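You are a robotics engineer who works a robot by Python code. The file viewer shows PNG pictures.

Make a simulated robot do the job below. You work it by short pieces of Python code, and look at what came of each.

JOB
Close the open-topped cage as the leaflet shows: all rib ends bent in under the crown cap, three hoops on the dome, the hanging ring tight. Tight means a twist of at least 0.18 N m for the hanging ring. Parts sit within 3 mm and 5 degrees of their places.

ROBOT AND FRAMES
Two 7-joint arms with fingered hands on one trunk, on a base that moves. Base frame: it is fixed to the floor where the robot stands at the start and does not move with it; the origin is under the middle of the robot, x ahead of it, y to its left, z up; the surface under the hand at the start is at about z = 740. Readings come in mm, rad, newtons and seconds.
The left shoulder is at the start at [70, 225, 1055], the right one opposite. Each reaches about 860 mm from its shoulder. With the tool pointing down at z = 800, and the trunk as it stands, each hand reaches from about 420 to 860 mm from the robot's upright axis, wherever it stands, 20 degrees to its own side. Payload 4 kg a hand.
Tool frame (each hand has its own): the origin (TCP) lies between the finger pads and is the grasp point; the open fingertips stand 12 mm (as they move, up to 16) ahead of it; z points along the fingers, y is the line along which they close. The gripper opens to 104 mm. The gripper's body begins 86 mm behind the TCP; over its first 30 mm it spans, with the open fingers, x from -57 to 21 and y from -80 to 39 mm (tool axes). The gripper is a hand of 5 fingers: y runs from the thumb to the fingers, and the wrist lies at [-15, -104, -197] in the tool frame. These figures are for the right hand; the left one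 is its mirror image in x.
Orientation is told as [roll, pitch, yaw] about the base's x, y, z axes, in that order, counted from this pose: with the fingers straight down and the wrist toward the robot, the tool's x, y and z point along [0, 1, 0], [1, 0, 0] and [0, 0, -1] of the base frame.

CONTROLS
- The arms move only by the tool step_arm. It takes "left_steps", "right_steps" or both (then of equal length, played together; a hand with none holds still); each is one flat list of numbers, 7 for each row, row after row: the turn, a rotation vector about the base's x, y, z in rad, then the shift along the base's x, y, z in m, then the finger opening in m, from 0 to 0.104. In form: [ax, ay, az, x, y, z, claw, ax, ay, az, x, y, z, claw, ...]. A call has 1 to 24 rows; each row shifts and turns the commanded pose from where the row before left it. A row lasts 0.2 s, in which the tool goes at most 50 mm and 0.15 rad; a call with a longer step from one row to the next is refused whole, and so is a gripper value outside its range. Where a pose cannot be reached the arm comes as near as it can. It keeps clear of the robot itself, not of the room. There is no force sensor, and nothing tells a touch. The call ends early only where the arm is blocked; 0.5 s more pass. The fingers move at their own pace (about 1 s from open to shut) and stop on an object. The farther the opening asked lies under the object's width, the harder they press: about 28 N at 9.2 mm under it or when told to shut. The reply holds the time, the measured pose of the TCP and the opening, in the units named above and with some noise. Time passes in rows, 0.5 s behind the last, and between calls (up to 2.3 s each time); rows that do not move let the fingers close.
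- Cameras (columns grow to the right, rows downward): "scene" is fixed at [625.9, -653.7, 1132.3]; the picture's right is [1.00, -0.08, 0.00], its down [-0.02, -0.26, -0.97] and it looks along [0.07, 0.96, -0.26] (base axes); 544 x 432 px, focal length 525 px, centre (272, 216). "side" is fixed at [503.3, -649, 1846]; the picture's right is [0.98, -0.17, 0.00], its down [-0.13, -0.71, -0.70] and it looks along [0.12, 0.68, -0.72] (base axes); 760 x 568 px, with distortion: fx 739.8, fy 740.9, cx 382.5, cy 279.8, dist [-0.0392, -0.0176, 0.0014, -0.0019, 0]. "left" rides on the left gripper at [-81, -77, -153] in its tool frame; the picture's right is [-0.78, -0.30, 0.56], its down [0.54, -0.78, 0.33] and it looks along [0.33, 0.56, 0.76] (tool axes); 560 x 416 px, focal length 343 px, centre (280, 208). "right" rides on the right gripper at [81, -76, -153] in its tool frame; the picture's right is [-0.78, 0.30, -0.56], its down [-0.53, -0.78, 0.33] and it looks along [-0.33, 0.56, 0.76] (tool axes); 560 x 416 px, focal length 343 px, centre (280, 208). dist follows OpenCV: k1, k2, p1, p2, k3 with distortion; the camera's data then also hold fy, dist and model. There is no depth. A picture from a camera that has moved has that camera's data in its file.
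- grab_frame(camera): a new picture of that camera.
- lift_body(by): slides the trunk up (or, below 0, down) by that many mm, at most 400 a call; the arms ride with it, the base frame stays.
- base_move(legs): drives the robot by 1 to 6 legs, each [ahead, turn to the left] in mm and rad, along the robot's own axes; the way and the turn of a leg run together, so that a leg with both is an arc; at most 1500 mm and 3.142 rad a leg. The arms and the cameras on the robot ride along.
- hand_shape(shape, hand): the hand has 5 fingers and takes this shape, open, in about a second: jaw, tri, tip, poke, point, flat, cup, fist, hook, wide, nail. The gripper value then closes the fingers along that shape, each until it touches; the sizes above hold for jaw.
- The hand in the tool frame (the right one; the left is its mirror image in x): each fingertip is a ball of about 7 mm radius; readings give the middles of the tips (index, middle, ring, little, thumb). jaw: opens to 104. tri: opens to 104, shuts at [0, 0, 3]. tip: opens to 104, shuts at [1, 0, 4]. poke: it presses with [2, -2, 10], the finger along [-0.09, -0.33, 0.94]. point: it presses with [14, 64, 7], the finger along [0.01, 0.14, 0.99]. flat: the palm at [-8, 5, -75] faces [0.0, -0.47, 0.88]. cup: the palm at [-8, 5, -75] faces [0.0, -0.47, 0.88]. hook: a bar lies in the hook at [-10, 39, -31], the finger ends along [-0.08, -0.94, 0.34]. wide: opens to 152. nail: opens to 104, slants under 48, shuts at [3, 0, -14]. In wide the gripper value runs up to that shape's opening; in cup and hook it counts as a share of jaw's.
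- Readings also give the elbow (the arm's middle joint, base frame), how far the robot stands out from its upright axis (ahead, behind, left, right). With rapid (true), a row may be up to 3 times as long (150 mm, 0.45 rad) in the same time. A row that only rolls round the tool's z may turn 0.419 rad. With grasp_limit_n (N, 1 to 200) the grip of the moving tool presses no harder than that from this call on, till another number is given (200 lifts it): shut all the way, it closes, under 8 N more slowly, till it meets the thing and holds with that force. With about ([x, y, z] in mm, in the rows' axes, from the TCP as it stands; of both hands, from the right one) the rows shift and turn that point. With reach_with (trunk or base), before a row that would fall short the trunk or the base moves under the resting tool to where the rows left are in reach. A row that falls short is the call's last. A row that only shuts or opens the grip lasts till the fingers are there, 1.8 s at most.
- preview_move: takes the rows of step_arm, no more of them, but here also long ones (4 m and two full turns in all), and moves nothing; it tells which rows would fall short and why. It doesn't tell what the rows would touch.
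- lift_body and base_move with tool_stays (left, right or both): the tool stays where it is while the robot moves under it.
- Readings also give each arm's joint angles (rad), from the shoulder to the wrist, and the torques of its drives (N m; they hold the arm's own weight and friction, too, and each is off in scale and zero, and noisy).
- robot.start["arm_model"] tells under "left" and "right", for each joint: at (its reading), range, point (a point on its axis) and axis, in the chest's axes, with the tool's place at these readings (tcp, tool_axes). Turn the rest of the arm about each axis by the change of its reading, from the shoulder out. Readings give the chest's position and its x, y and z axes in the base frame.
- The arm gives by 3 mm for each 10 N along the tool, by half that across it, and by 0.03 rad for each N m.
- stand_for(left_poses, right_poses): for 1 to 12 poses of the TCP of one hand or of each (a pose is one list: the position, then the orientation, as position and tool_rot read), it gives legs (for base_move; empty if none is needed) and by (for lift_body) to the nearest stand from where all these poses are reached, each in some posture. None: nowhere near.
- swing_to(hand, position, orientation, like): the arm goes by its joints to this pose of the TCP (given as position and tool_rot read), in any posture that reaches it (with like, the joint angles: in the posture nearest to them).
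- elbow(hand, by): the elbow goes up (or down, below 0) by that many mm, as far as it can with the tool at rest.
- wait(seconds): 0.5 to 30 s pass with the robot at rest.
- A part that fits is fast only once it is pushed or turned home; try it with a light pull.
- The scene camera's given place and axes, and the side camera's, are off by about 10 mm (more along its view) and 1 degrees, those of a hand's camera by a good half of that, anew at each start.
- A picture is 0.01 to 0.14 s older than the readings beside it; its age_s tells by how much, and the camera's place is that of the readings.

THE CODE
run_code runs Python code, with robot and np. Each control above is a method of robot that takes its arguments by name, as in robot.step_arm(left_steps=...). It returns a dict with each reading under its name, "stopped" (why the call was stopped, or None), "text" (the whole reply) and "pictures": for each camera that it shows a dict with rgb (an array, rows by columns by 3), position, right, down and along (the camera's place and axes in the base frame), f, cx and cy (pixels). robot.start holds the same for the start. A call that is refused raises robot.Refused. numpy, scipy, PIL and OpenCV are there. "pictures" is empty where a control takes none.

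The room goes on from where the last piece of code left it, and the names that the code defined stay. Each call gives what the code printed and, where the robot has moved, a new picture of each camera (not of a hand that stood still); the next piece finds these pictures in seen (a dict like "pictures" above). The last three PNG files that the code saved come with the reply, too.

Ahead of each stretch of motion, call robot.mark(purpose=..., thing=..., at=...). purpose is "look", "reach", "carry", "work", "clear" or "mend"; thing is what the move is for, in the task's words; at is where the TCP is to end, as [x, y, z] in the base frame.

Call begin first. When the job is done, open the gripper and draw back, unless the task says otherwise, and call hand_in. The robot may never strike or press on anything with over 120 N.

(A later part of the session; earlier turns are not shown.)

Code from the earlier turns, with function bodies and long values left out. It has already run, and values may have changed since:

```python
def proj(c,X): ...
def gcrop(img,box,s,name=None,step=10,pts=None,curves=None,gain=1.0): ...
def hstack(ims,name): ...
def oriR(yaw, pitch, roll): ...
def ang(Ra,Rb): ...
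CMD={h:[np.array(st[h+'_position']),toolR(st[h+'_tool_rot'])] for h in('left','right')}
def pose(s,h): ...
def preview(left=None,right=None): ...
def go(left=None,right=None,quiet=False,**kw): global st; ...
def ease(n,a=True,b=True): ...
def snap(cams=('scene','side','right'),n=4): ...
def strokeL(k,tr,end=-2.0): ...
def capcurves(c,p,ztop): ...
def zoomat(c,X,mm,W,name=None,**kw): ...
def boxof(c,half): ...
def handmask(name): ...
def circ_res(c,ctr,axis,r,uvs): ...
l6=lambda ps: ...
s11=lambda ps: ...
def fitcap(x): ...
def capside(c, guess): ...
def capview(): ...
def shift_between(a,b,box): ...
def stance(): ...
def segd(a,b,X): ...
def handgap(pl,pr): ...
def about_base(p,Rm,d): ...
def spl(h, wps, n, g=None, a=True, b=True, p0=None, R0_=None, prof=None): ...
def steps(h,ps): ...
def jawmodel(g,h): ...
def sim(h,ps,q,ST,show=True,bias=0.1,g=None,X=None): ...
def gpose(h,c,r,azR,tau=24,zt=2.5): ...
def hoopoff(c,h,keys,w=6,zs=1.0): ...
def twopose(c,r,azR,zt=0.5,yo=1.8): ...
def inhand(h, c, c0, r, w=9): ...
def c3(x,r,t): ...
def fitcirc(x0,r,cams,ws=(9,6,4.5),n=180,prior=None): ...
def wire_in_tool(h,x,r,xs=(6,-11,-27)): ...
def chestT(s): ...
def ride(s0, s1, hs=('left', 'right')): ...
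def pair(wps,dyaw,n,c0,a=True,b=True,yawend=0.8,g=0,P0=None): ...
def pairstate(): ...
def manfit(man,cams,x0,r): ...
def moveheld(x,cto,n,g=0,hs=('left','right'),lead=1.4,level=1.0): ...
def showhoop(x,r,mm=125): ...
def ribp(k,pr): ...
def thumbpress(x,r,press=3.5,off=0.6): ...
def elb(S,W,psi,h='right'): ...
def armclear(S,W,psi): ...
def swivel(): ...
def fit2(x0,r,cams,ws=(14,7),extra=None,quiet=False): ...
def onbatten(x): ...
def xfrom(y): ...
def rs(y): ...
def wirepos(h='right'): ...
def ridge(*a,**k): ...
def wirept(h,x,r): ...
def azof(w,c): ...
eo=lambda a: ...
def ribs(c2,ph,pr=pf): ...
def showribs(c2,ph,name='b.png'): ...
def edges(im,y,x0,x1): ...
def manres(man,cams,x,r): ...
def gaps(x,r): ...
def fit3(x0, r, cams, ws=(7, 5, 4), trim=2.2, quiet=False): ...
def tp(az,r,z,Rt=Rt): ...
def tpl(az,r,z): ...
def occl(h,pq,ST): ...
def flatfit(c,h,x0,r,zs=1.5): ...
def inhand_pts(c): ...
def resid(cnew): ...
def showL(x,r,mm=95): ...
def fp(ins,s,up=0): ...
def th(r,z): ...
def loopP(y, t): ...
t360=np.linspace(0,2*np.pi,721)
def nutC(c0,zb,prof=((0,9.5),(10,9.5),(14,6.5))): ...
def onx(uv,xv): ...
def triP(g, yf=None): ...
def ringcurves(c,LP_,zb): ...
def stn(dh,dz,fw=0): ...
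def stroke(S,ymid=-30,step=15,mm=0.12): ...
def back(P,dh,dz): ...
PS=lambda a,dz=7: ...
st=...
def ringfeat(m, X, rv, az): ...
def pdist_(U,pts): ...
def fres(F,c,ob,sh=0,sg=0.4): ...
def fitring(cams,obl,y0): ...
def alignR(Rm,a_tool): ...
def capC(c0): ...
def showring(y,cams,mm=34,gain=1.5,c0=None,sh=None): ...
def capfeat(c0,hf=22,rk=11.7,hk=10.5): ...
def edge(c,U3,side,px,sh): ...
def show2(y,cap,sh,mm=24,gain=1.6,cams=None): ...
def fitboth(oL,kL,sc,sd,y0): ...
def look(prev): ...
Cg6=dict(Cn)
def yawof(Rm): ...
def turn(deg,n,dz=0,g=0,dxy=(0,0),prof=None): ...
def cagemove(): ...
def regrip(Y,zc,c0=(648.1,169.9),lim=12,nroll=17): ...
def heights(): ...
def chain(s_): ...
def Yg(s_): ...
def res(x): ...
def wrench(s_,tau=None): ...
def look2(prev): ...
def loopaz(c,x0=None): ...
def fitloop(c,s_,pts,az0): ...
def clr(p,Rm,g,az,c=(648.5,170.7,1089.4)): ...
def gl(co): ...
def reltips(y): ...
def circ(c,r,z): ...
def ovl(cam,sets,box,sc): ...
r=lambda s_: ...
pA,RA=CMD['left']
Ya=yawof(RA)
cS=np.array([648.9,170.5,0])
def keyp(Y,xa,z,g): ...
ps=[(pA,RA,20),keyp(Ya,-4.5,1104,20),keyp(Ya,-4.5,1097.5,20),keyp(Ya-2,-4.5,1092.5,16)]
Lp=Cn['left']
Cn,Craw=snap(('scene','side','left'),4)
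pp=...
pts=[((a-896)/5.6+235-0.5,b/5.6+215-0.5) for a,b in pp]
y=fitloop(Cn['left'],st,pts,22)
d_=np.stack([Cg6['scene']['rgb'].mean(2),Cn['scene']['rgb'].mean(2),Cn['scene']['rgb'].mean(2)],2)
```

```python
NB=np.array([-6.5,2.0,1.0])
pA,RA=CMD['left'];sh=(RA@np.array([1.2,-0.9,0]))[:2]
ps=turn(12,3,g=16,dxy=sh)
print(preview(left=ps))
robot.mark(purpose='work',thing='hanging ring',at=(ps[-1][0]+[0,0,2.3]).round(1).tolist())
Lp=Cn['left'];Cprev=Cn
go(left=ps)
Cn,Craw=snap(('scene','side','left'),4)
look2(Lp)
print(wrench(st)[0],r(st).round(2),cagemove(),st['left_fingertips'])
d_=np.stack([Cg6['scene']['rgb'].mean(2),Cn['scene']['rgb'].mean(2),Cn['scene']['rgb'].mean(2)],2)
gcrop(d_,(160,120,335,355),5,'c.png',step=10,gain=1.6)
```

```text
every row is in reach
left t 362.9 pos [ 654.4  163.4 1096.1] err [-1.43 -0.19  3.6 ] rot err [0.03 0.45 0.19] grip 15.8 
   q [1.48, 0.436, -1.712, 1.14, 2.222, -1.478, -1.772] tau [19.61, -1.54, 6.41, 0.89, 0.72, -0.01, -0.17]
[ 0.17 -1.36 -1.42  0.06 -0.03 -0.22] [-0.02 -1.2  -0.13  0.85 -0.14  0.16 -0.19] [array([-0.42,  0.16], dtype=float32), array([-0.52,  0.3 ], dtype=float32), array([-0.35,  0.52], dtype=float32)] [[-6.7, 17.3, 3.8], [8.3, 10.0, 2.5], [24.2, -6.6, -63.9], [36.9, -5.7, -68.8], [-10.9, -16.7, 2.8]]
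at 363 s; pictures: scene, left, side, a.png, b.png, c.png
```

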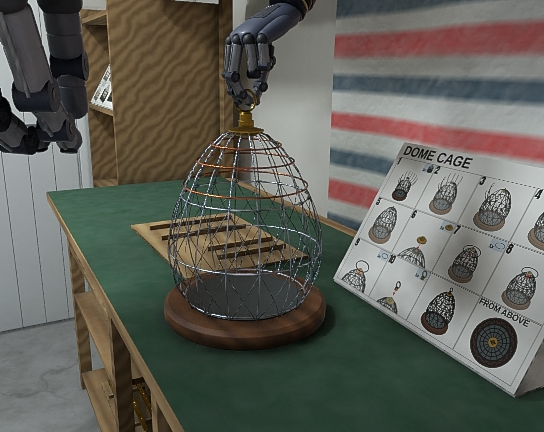

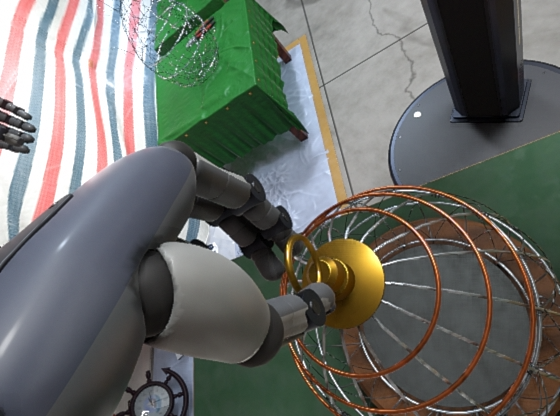

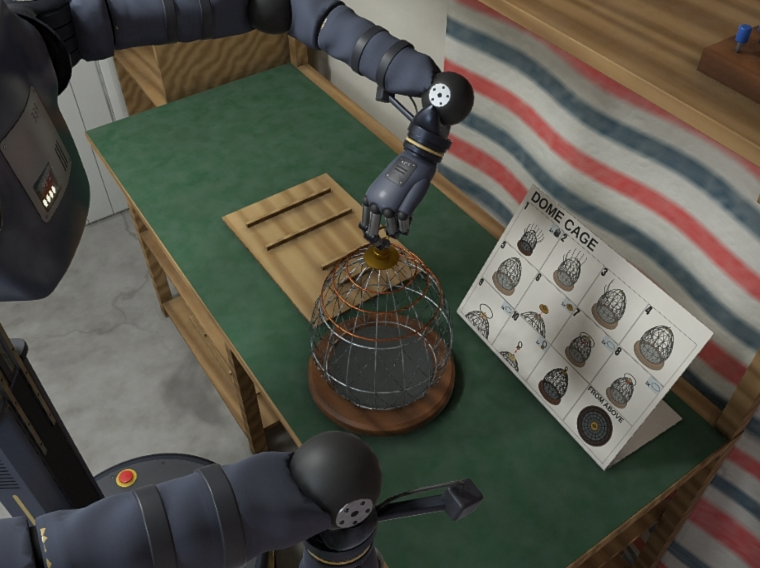

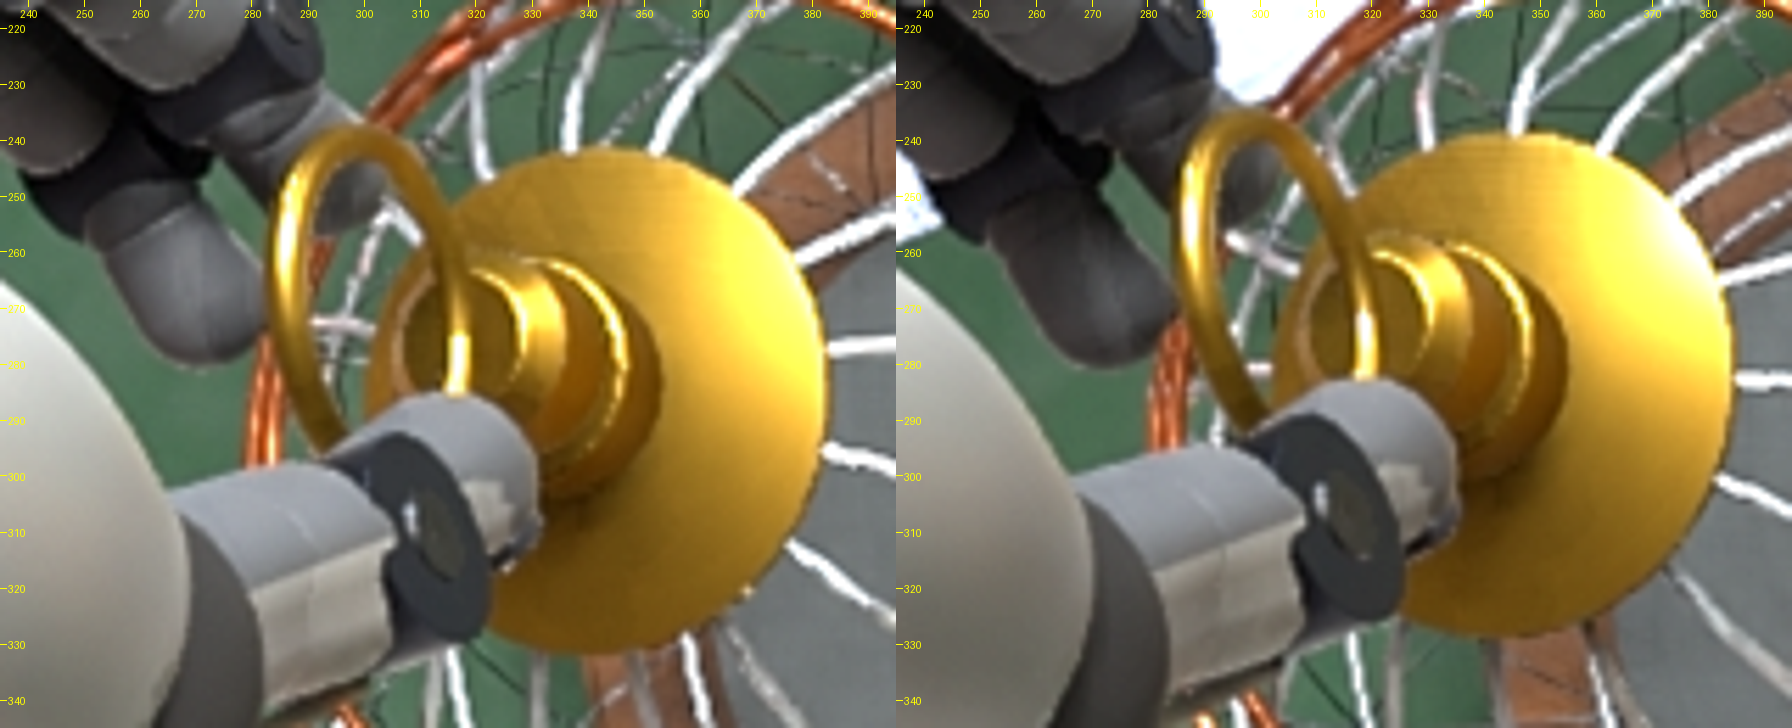

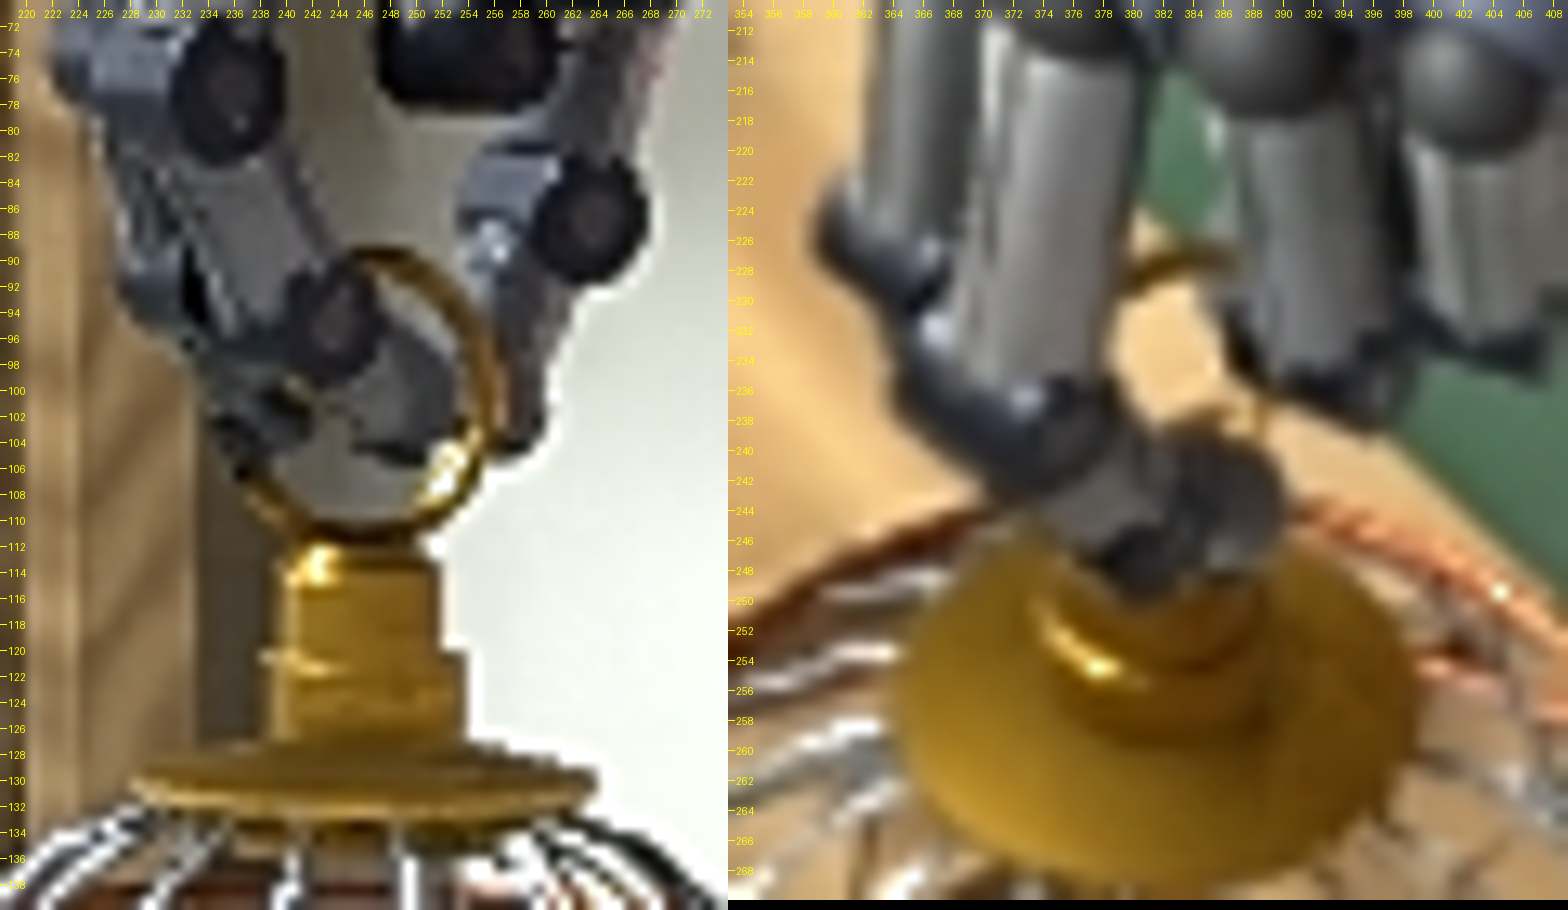

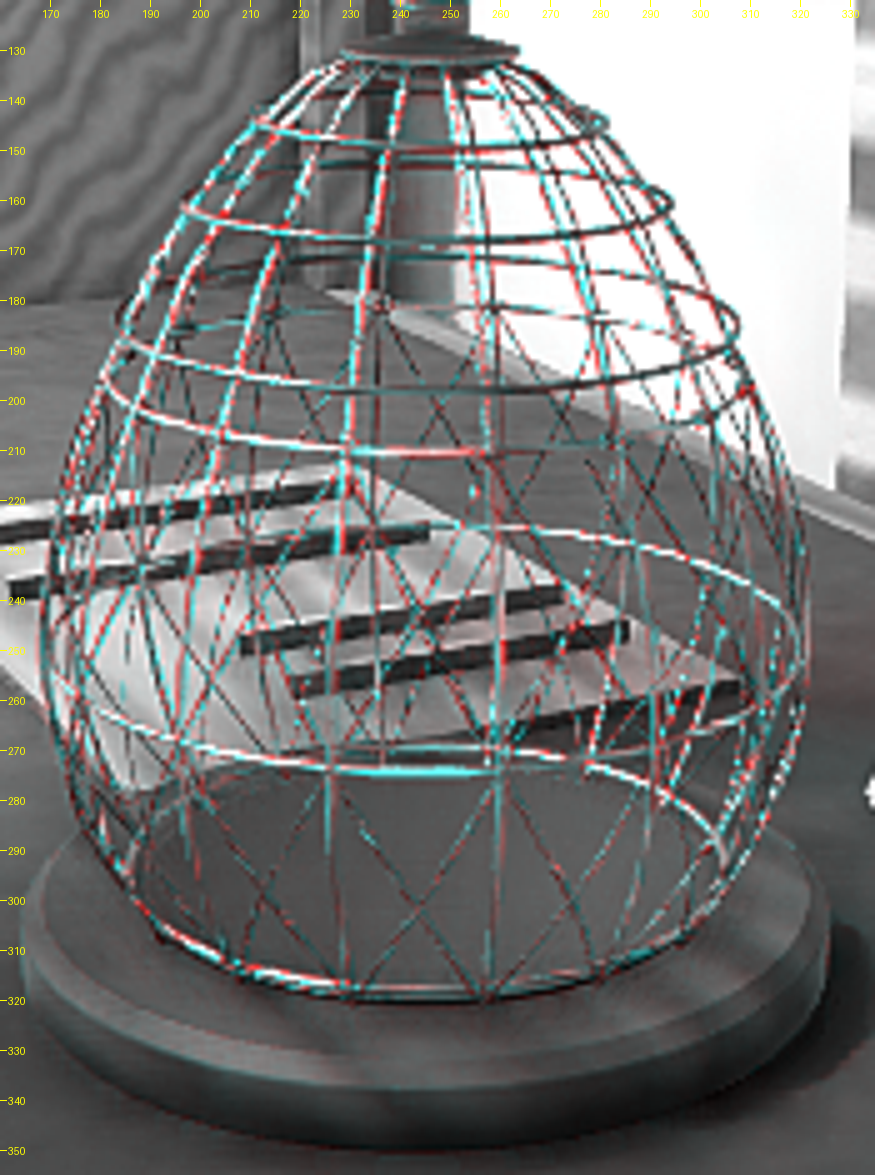

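```python
pp=[(1262,425),(1228,375),(1203,305),(1194,230),(1200,170),(1228,128),(1262,126),(1300,160),(1335,215),(1358,280),(1367,350)]
pts=[((a-896)/5.6+235-0.5,b/5.6+215-0.5) for a,b in pp]
y=fitloop(Cn['left'],st,pts,20);reltips(y)
p_,R_=pose(st,'left');w=wrench(st)[0]
print('about the stud',w[5]+np.cross((p_[:2]-y[:2])/1000,w[:2]),'F tool',R_.T@w[:3])
print(st['text'].split('left joints allow')[1][:60])
NB=np.array([-6.8,2.5,1.0])
pA,RA=CMD['left'];sh=(RA@np.array([0.6,-0.6,0]))[:2]
ps=turn(18,3,dz=-0.8,g=16,dxy=sh)
print(preview(left=ps))
```

```text
az 21.5 psi 14.7 centre [649.  167.8] in tool [-6.7  1.7  5.5]
idx [-15.   -4.    1.8] radial 15.1
mid [ -4.2 -16.6   3. ] radial 5.1
th [16.8  8.7  2.6] radial 17.0
about the stud -0.22431509984974812 F tool [1.2  0.66 1.42]
 a turn about the tool's z of: [1.571, -1.222]
trunk travel 
every row is in reach
at 363 s; pictures: scene, side
```

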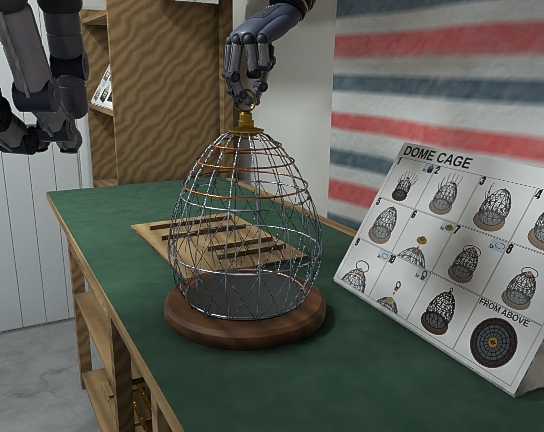

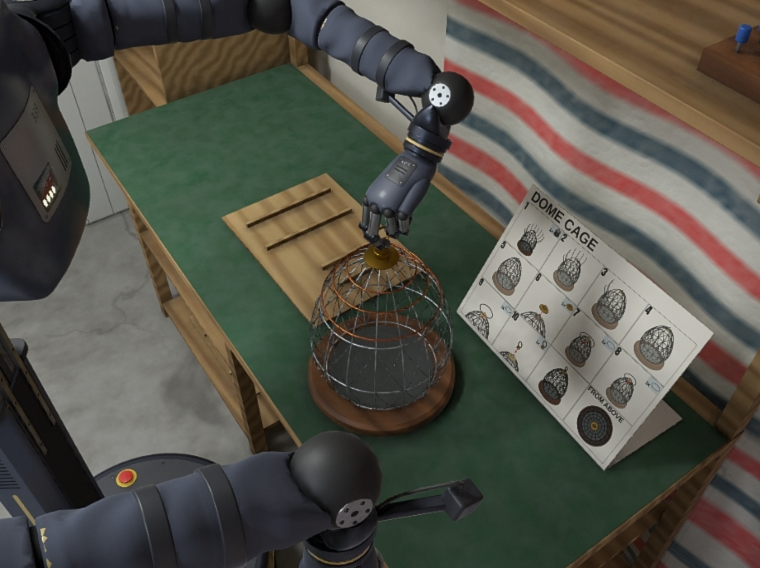

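```python
robot.mark(purpose='work',thing='hanging ring',at=(ps[-1][0]+[0,0,2.8]).round(1).tolist())
Lp=Cn['left'];Cprev=Cn
go(left=ps)
Cn,Craw=snap(('scene','side','left'),4)
look2(Lp)
print(wrench(st)[0],r(st).round(2),cagemove(),st['left_fingertips'])
d_=np.stack([Cg6['scene']['rgb'].mean(2),Cn['scene']['rgb'].mean(2),Cn['scene']['rgb'].mean(2)],2)
gcrop(d_,(160,120,335,355),5,'c.png',step=10,gain=1.6)
```

```text
left t 364.1 pos [ 655.2  155.1 1096.4] err [ 0.07 -6.7   4.7 ] rot err [-0.45  0.28 -0.38] grip 15.8 
   q [1.489, 0.318, -1.735, 1.011, 2.192, -1.66, -2.047] tau [17.87, 1.59, 3.84, -0.97, -0.31, -1.94, 0.06]
[-1.74  6.78 -2.    0.03  0.   -0.29] [-2.21  2.02 -2.18 -0.46 -1.1  -1.48  0.04] [array([-0.56, -0.12], dtype=float32), array([-0.57,  0.08], dtype=float32), array([-0.45,  0.25], dtype=float32)] [[-7.9, 14.0, 4.5], [9.9, 15.1, 4.0], [25.2, -7.0, -55.7], [35.6, -7.6, -61.7], [0.3, -16.3, 2.9]]
at 364 s; pictures: scene, left, side, a.png, b.png, c.png
```

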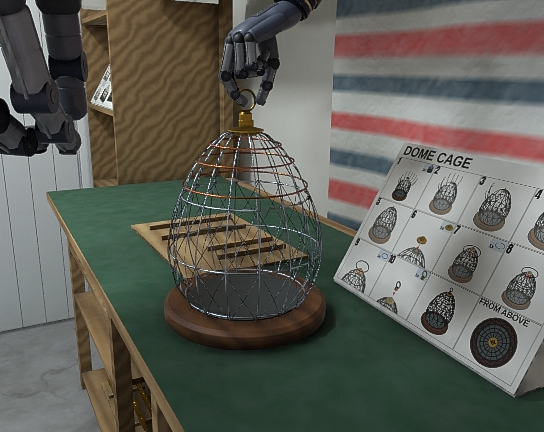

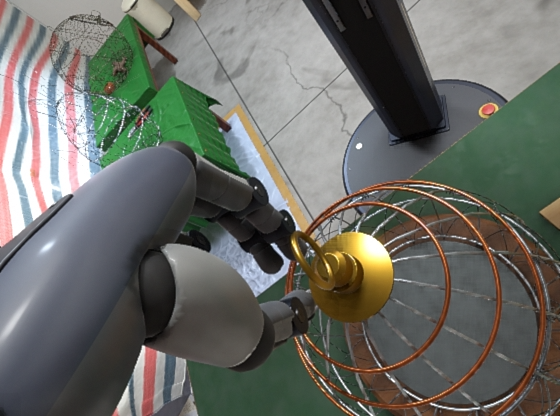

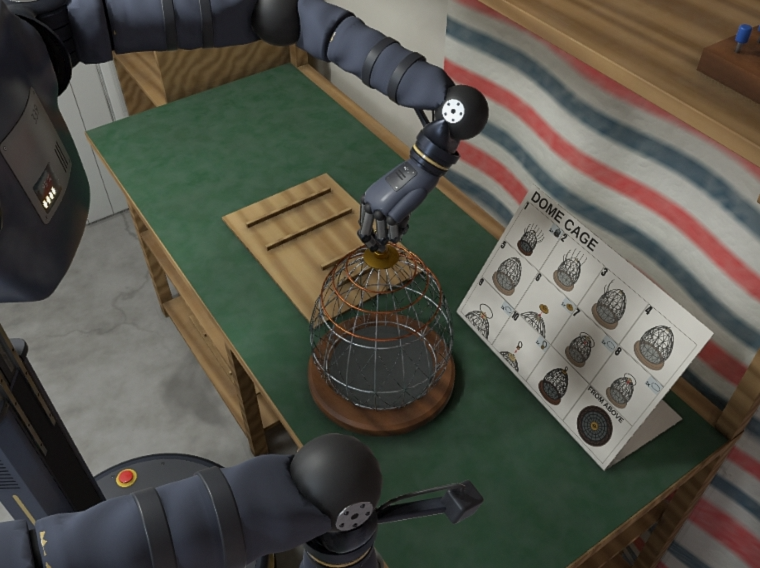

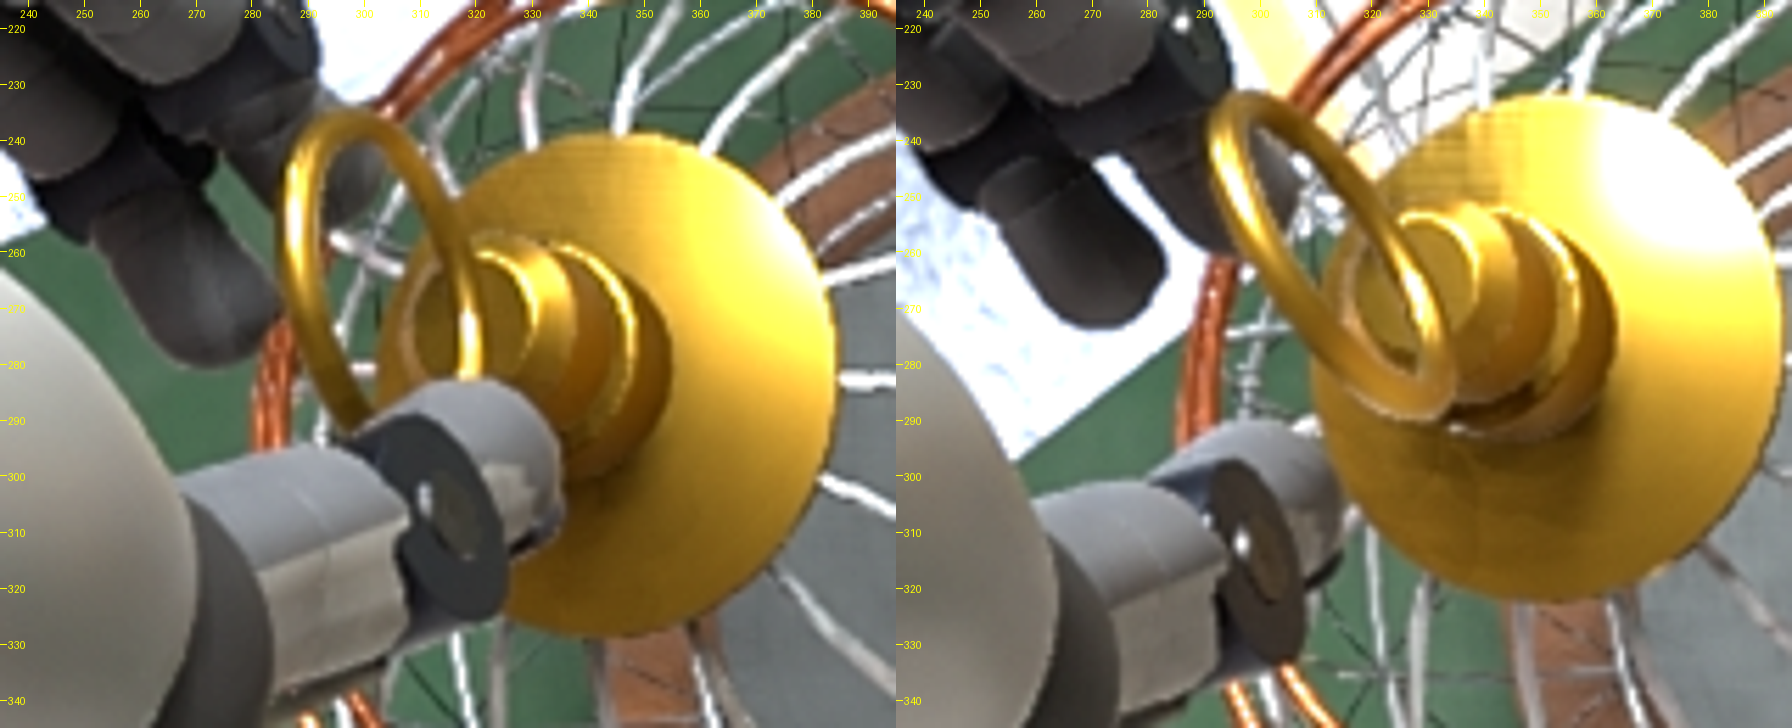

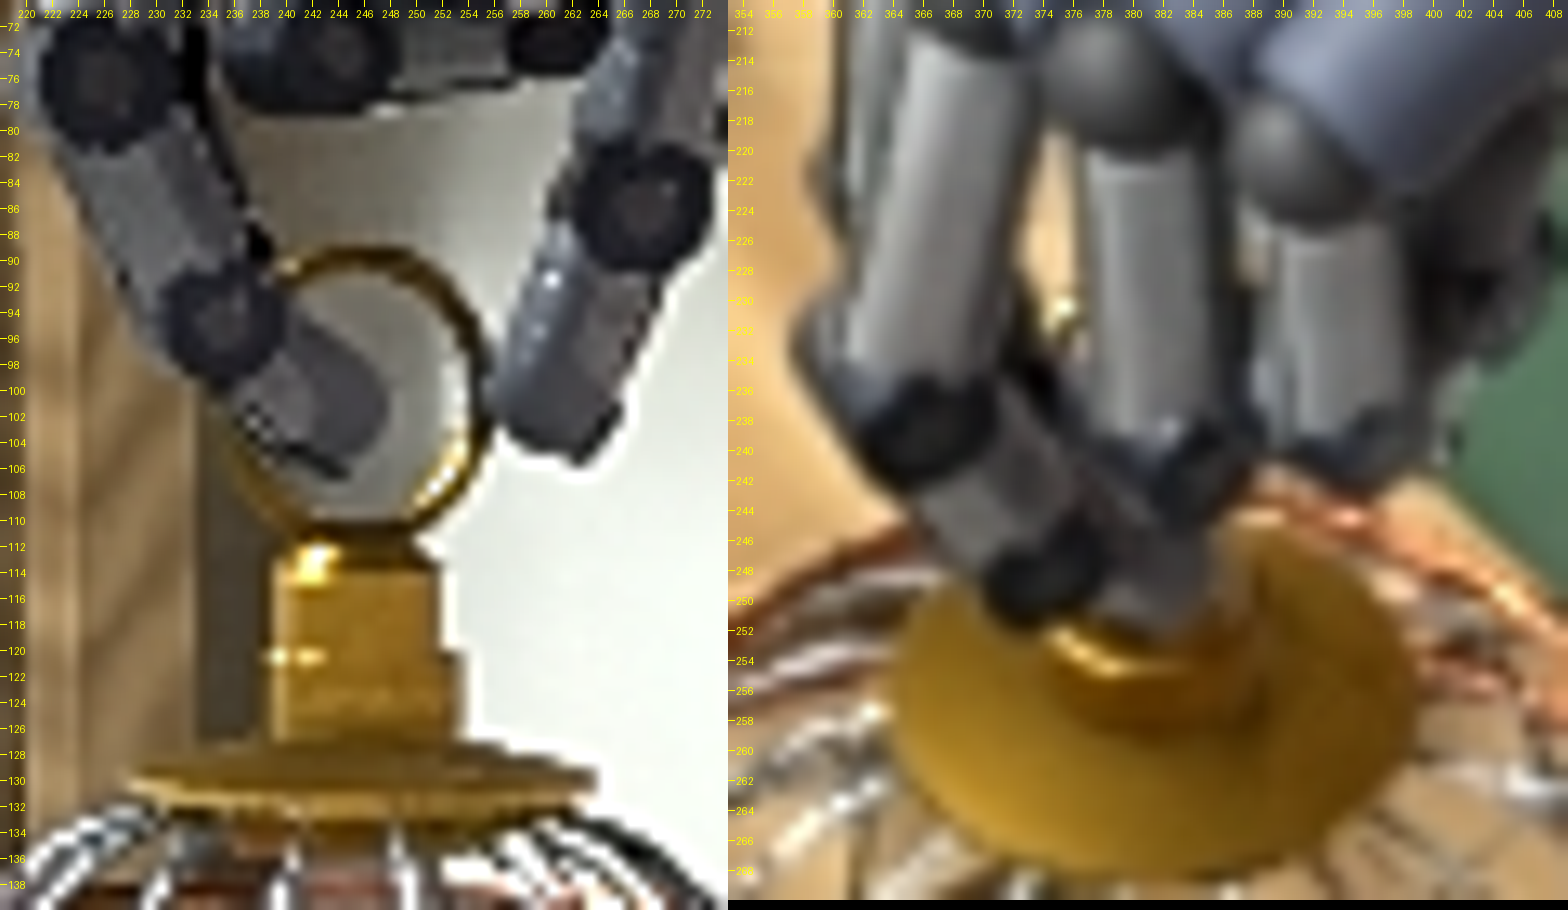

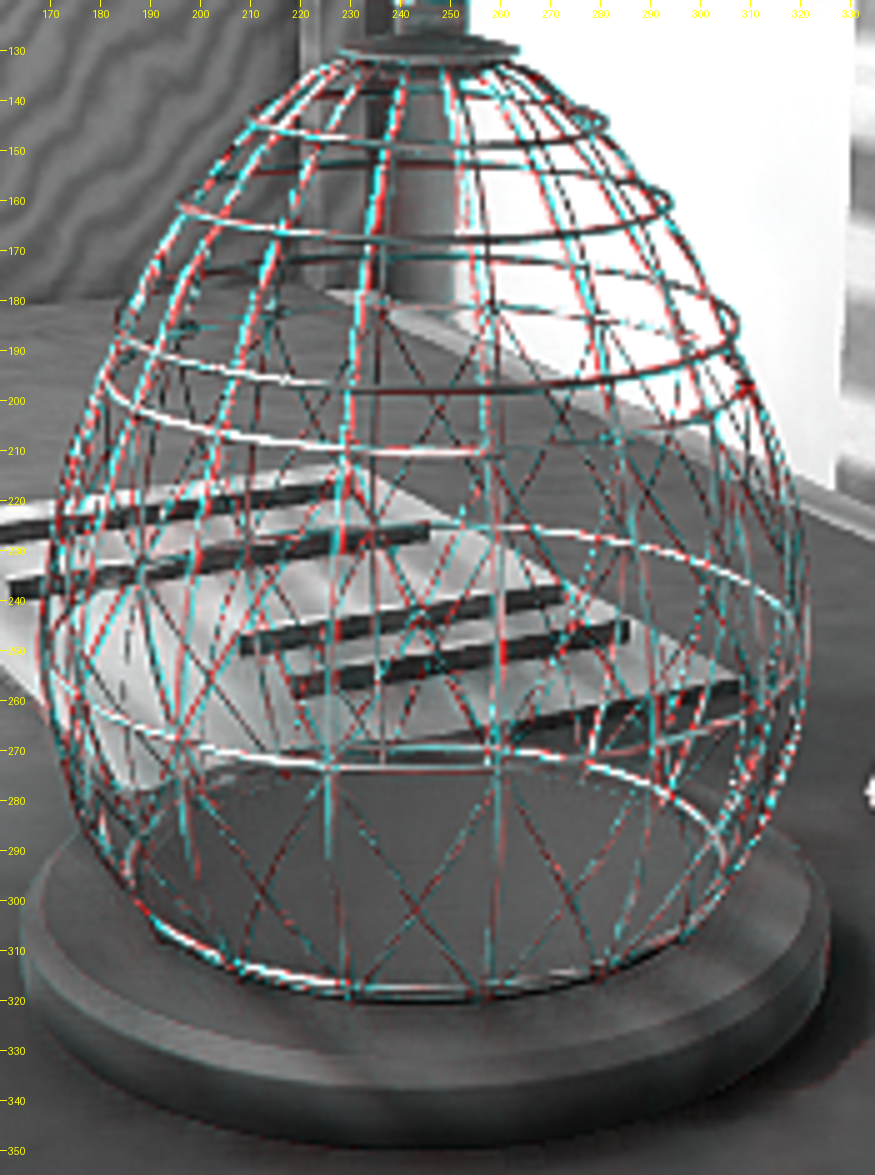

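```python
pp=[(1228,125),(1228,180),(1255,250),(1300,320),(1355,380),(1410,405),(1438,385),(1432,330),(1400,260),(1355,190),(1300,130),(1255,103)]
pts=[((a-896)/5.6+235-0.5,b/5.6+215-0.5) for a,b in pp]
y=fitloop(Cn['left'],st,pts,15);reltips(y)
print(pdist_(proj(Cn['left'],loopP(np.r_[y[:2],1091.9+y[3],16.07,y[2]],t360)),np.array(pts)).round(2))
print([j['range'] for j in robot.start['arm_model']['left']['joints']] if 'joints' in robot.start['arm_model']['left'] else robot.start['arm_model']['left'])
P,Ax,Rs,tcp=chain(st);X=np.r_[y[:2]/1000,tcp[2]-0.004]
J=np.c_[np.cross(Ax,X-P),Ax];print(J.round(3))
print(st['text'])
```

```text
az 18.8 psi 178.8 centre [645.7 169. ] in tool [-16.2   4.8   3.9]
idx [-9.3 -8.1 -0.5] radial 9.3
mid [-10.8 -25.8   0.1] radial 10.8
th [ 20.8 -16.9   0.9] radial 20.8
[0.47 0.4  0.6  0.35 0.19 0.63 0.47 0.52 0.01 0.1  0.04 0.3 ]
{'at': [0.03089, 1.39365, 0.93532, 1.91567, 1.53729, -1.91271, 0.2131], 'range': [[-1.15192, 2.96706], [-0.40143, 2.56563], [-2.56563, 2.56563], [0.03491, 2.51327], [-2.86234, 2.86234], [-2.00713, 2.00713], [-3.00197, 3.00197]], 'point': [[69.8, 154.8, 0.1], [69.8, 224.8, 0.1], [70.4, 322.2, -17.3], [83.0, 552.5, -41.7], [139.9, 552.2, 42.0], [252.3, 510.1, 215.3], [285.4, 510.1, 171.4]], 'axis': [[0.0, -1.0, -0.0002], [0.9995, 0.0, 0.031], [-0.0055, -0.9844, 0.1759], [0.8226, -0.1045, -0.559], [-0.5333, 0.1995, -0.8221], [-0.1697, -0.9773, -0.127], [-0.6019, 0.0007, 0.7986]], 'slides': [False, False, False, False, False, False, False], 'tcp': [356.8, 495.0, 18.0], 'tool_axes': [[0.0008, 1.0, -0.0003], [1.0, -0.0008, 0.0001], [0.0001, -0.0003, -1.0]]}
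[[ 0.29 -0.04  0.45 -0.13 -0.99 -0.  ]
 [ 0.17  0.46 -0.01  0.08 -0.01  1.  ]
 [ 0.07 -0.25  0.25 -0.98 -0.19  0.08]
 [-0.26 -0.14  0.01 -0.11  0.17 -0.98]
 [-0.14 -0.16  0.09 -0.67  0.72  0.2 ]
 [ 0.13 -0.17 -0.07 -0.53 -0.65  0.54]
 [-0.03  0.03  0.02  0.58  0.19  0.8 ]]
time: 364.1
left_position: [655.2, 155.1, 1096.4]
left_tool_rot: [0.006, -0.007, -2.834]
left_grip_width: 15.8
left_shape: tri
left_fingertips: [[-7.9, 14.0, 4.5], [9.9, 15.1, 4.0], [25.2, -7.0, -55.7], [35.6, -7.6, -61.7], [0.3, -16.3, 2.9]]
left_joint angles: [1.489, 0.318, -1.735, 1.011, 2.192, -1.66, -2.047]
left_joint torques: [17.87, 1.59, 3.84, -0.97, -0.31, -1.94, 0.06]
left_elbow: [539.6, 384.0, 1353.2]
right_position: [534.7, -351.3, 1110.6]
right_tool_rot: [-0.004, 0.535, -1.717]
right_grip_width: 13.6
right_shape: jaw
right_fingertips: [[5.5, 14.3, 4.3], [-11.2, 13.3, 3.7], [-26.9, 14.6, 0.1], [-41.7, 15.6, -12.6], [0.2, -14.6, 3.3]]
right_joint angles: [1.772, 1.297, -1.963, 1.73, -1.651, 1.415, -1.114]
right_joint torques: [9.12, -1.15, 9.03, -0.61, -0.07, -0.05, 0.19]
right_elbow: [220.9, -427.4, 1398.5]
left joints allow a turn about the tool's z of: [1.222, -1.571]
trunk travel left (down, up): [-876.0, 64.0]
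robot x, y, heading: [114.6, 126.8, -0.125]
stands out: [698.0, 270.0, 381.0, 607.0]
chest position: [113.6, 125.7, 1383.0]
chest axes: [[0.9921, -0.1255, -0.0003], [0.1255, 0.9921, 0.0013], [0.0002, -0.0013, 1.0]]
at 364 s; pictures: none, as the robot has not moved
```

```python
cS=np.array([649.6,169.5,0])
def keyp(Y,xa,ya,z,g):
    Rq=oriR(Y,0,0);p=cS-Rq@np.array([xa,ya,0]);p[2]=z;return (p,Rq,g)
pA,RA=CMD['left'];Ya=yawof(RA);print(Ya,RA.T@(cS+[0,0,pA[2]]-pA),pA)
psR=[keyp(Ya+3,-13,2,1091.3,30),keyp(Ya+10,-12,1.5,1091,42),keyp(Ya+18,-9.5,.5,1090.5,42),keyp(Ya+26,-7,0,1090.5,42),keyp(Ya+34,-5,-.5,1090.5,34),keyp(Ya+41,-4.5,-.5,1090.5,22),keyp(Ya+43,-4.5,-.5,1090.5,10)]
Yc=Ya+43;psT=[]
for f in ease(6):
    Y=Yc-36*f;psT.append(keyp(Y,-4.5-3.0*f,-.5,1090.5,10))
for q in psR+psT:print(round(yawof(q[1]),1),q[0],q[2],np.array(clr(q[0],q[1],q[2],18.8,c=(649.6,169.5,1088.4))))
ps=psR+psT
print(max(ang(ps[i][1],ps[i+1][1]) for i in range(len(ps)-1)))
```

```text
-162.0 [-9.04  2.88  0.  ] [ 655.13  161.8  1091.7 ]
-159.0 [ 656.13  158.08 1091.3 ] 30 [-2.4 14.3  5.5]
-152.0 [ 656.56  159.61 1091.  ] 42 [ 3.6 17.3  7.5]
-144.0 [ 655.59  162.11 1090.5 ] 42 [ 4.8 17.7  5. ]
-136.0 [ 654.46  164.46 1090.5 ] 42 [ 5.9 18.   4.6]
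-128.0 [ 653.23  166.03 1090.5 ] 34 [ 3.7 16.8  1.8]
-121.0 [ 653.2   166.75 1090.5 ] 22 [ 0.1 16.  -1.3]
-119.0 [ 653.29  166.88 1090.5 ] 10 [-2.4 14.3 -3.4]
-122.7 [ 653.38  166.49 1090.5 ] 10 [-2.9 14.  -4.6]
-129.0 [ 653.43  165.75 1090.5 ] 10 [-3.9 13.4 -6.8]
-137.0 [ 653.33  164.77 1090.5 ] 10 [-5.3 12.3 -9.3]
-145.0 [ 653.02  163.76 1090.5 ] 10 [-6.8 11.  -7.5]
-151.3 [ 652.61  162.95 1090.5 ] 10 [-8.   9.9 -5.3]
-155.0 [ 652.32  162.49 1090.5 ] 10 [-8.6  9.2 -4.1]
8.00000000000002
at 364 s; pictures: none, as the robot has not moved
```

```python
print(preview(left=ps))
robot.mark(purpose='work',thing='hanging ring',at=(ps[-1][0]+[0,0,3]).round(1).tolist())
Lp=Cn['left'];Cprev=Cn
go(left=ps)
Cn,Craw=snap(('scene','side','left'),4)
look2(Lp)
print(wrench(st)[0],r(st).round(2),cagemove(),st['left_fingertips'])
```

```text
every row is in reach
left t 367.2 pos [ 651.1  158.7 1092.2] err [-1.22 -3.79  1.7 ] rot err [-0.1   0.21  0.47] grip 8.5 
   q [1.489, 0.375, -1.737, 1.084, 2.211, -1.574, -1.925] tau [19.82, 1.01, 5.89, -0.27, 0.11, -1.42, -0.15]
[-0.    4.37  1.59  0.04 -0.02 -0.42] [-0.01  1.4  -0.35  0.05 -0.71 -1.08 -0.17] [array([0.61, 0.59], dtype=float32), array([-1.09,  0.93], dtype=float32), array([-0.89,  1.46], dtype=float32)] [[-7.0, 6.9, 2.8], [9.5, 6.4, 2.8], [25.0, -5.6, -64.0], [35.7, -6.5, -69.1], [-12.8, -8.5, 0.1]]
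at 367 s; pictures: scene, left, side, a.png, b.png
```

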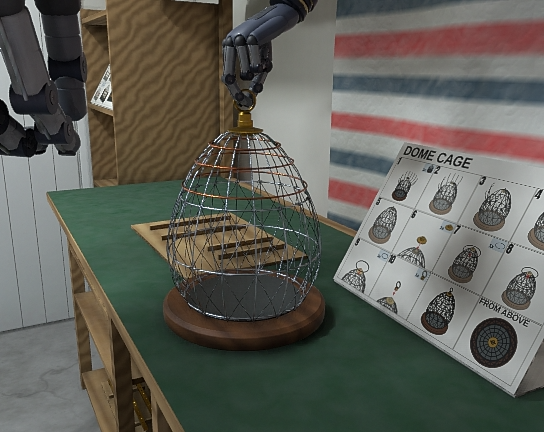

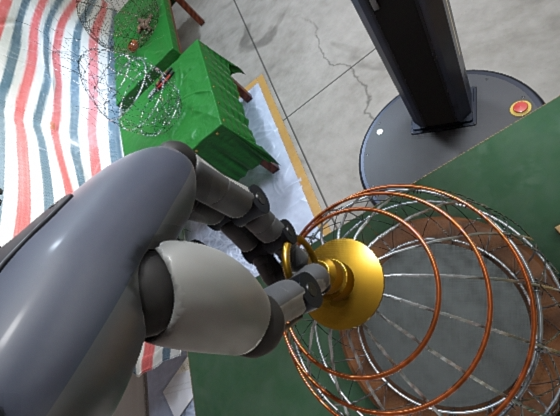

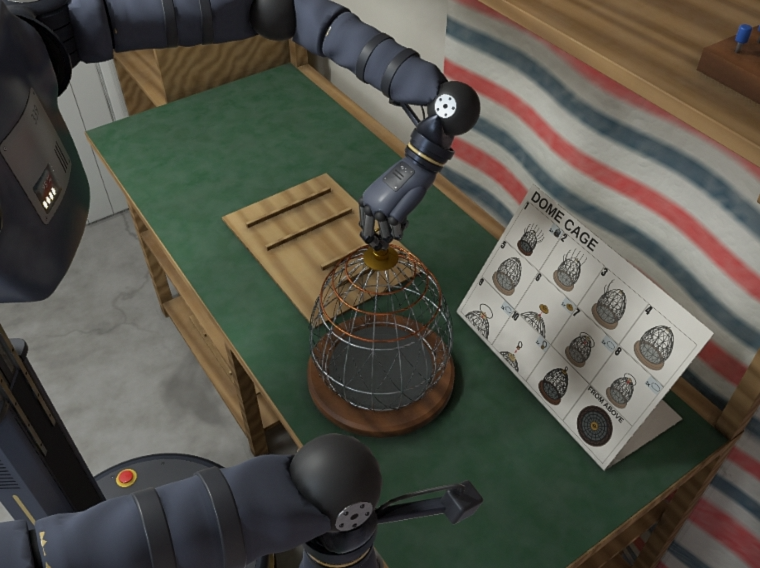

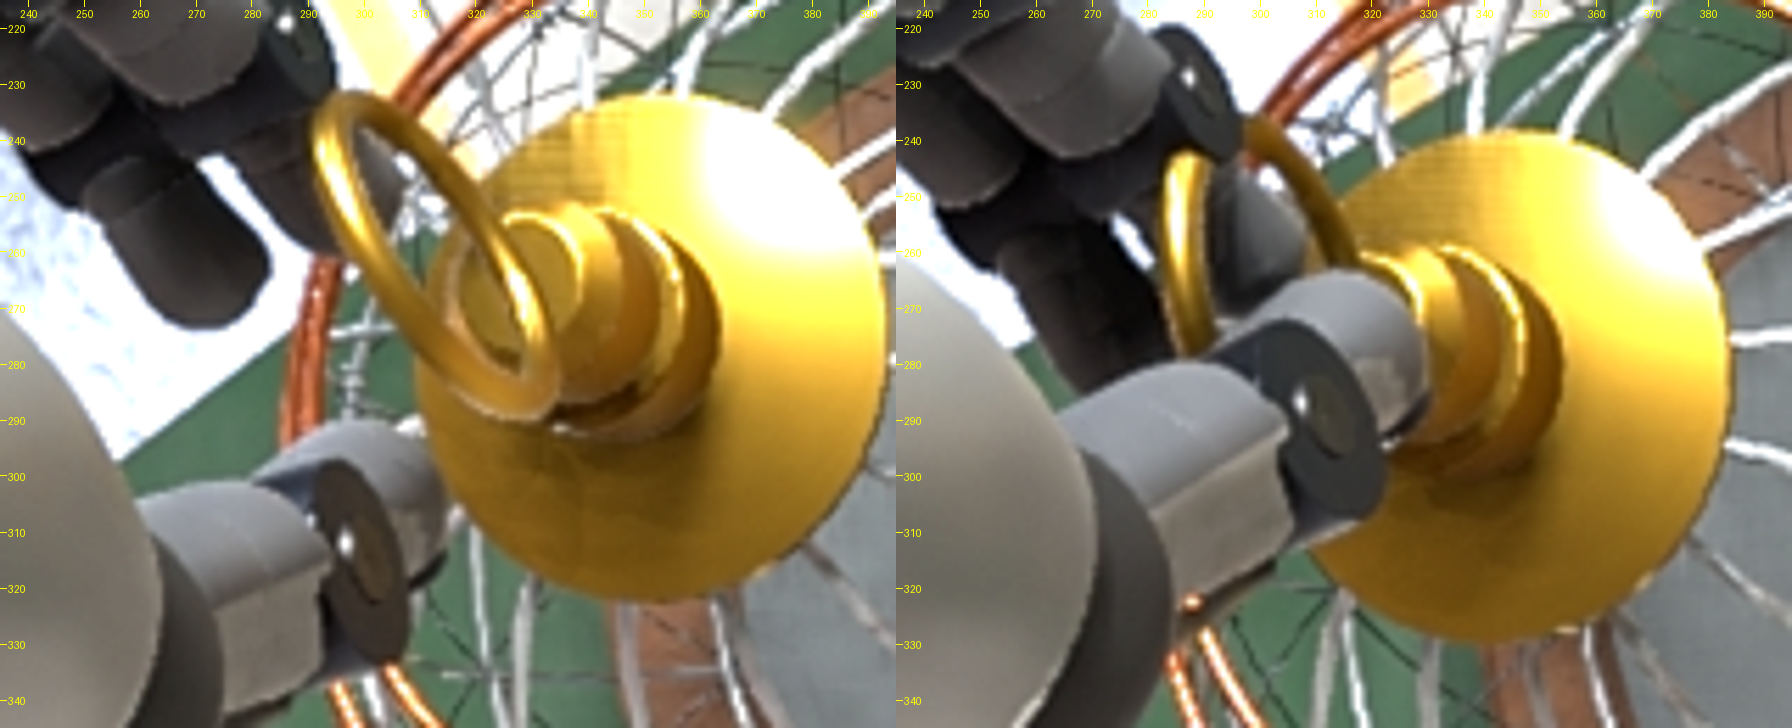

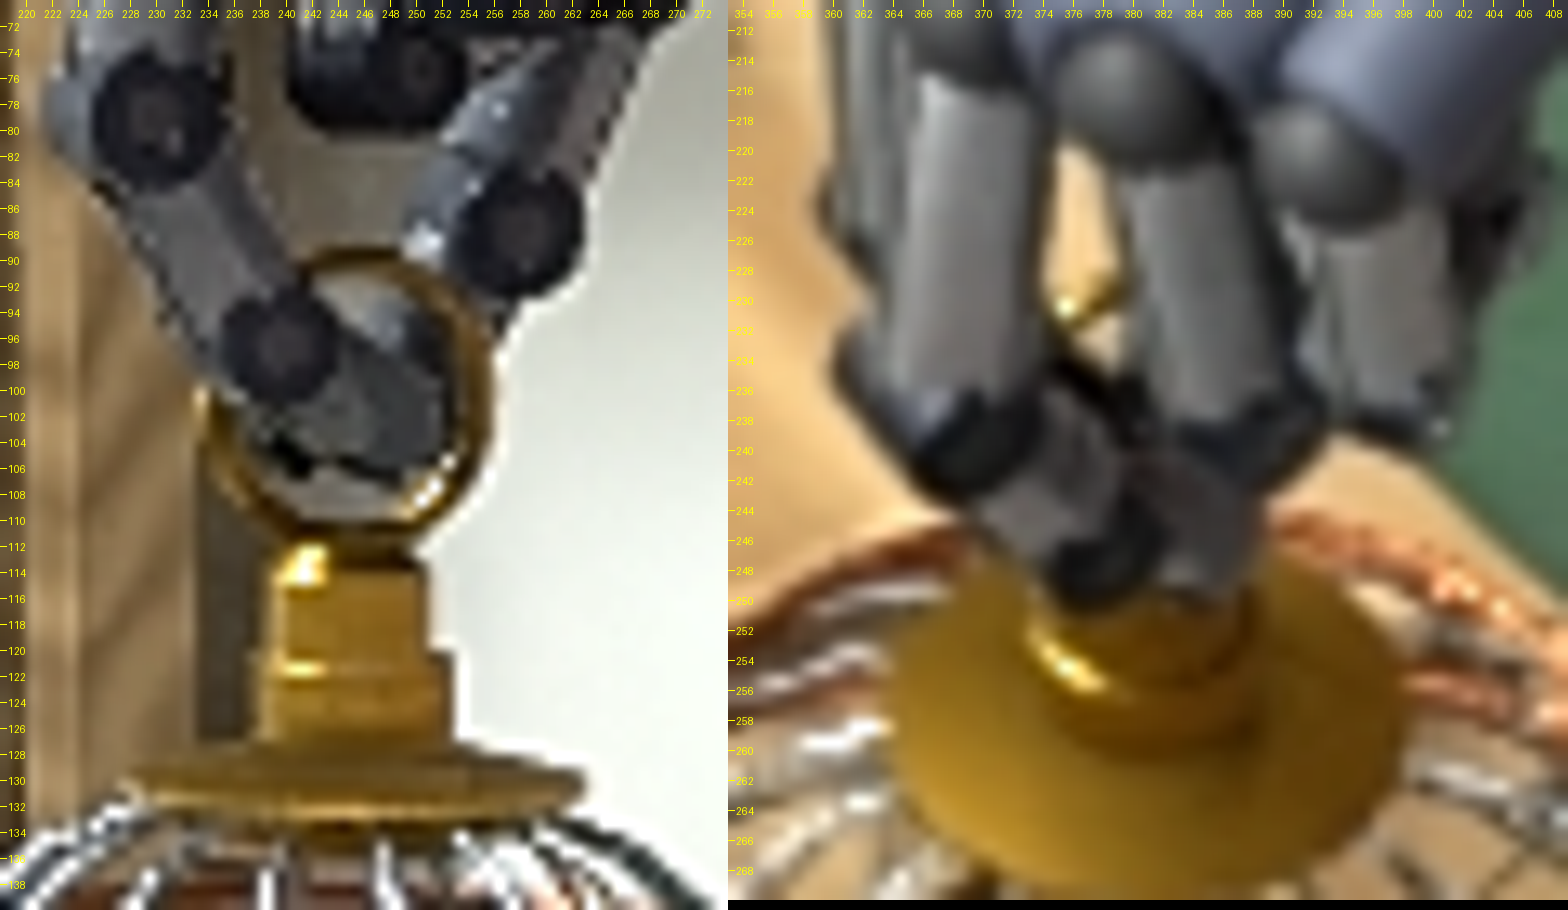

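```python
pp=[(1197,345),(1187,290),(1182,220),(1186,168),(1262,130),(1295,165),(1322,210),(1343,255)]
pts=[((a-896)/5.6+235-0.5,b/5.6+215-0.5) for a,b in pp]
y=fitloop(Cn['left'],st,pts,10);reltips(y)
p_,R_=pose(st,'left');w=wrench(st)[0]
print('about the stud',w[5]+np.cross((p_[:2]-y[:2])/1000,w[:2]),'F tool',R_.T@w[:3])
d_=np.stack([Cg6['scene']['rgb'].mean(2),Cn['scene']['rgb'].mean(2),Cn['scene']['rgb'].mean(2)],2)
gcrop(d_,(160,120,335,355),5,'c.png',step=10,gain=1.6)
hstack([gcrop(c_['side']['rgb'],(300,235,465,440),5,None,step=10,gain=1.5) for c_ in(Cg6,Cn)],'a.png')
hstack([gcrop(c_['scene']['rgb'],(160,120,335,355),4.8,None,step=10,gain=1.5) for c_ in(Cg6,Cn)],'b.png')
```

```text
az 10.0 psi 15.5 centre [645.8 167.2] in tool [-9.9  1.1  0.5]
idx [-4.8 -4.4 -2.3] radial 5.3
mid [  0.1 -20.1  -2.3] radial 2.3
th [8.5 5.4 0.4] radial 8.5
about the stud -0.40193221943794216 F tool [-3.95 -1.87 -1.59]
at 367 s; pictures: c.png, a.png, b.png
```

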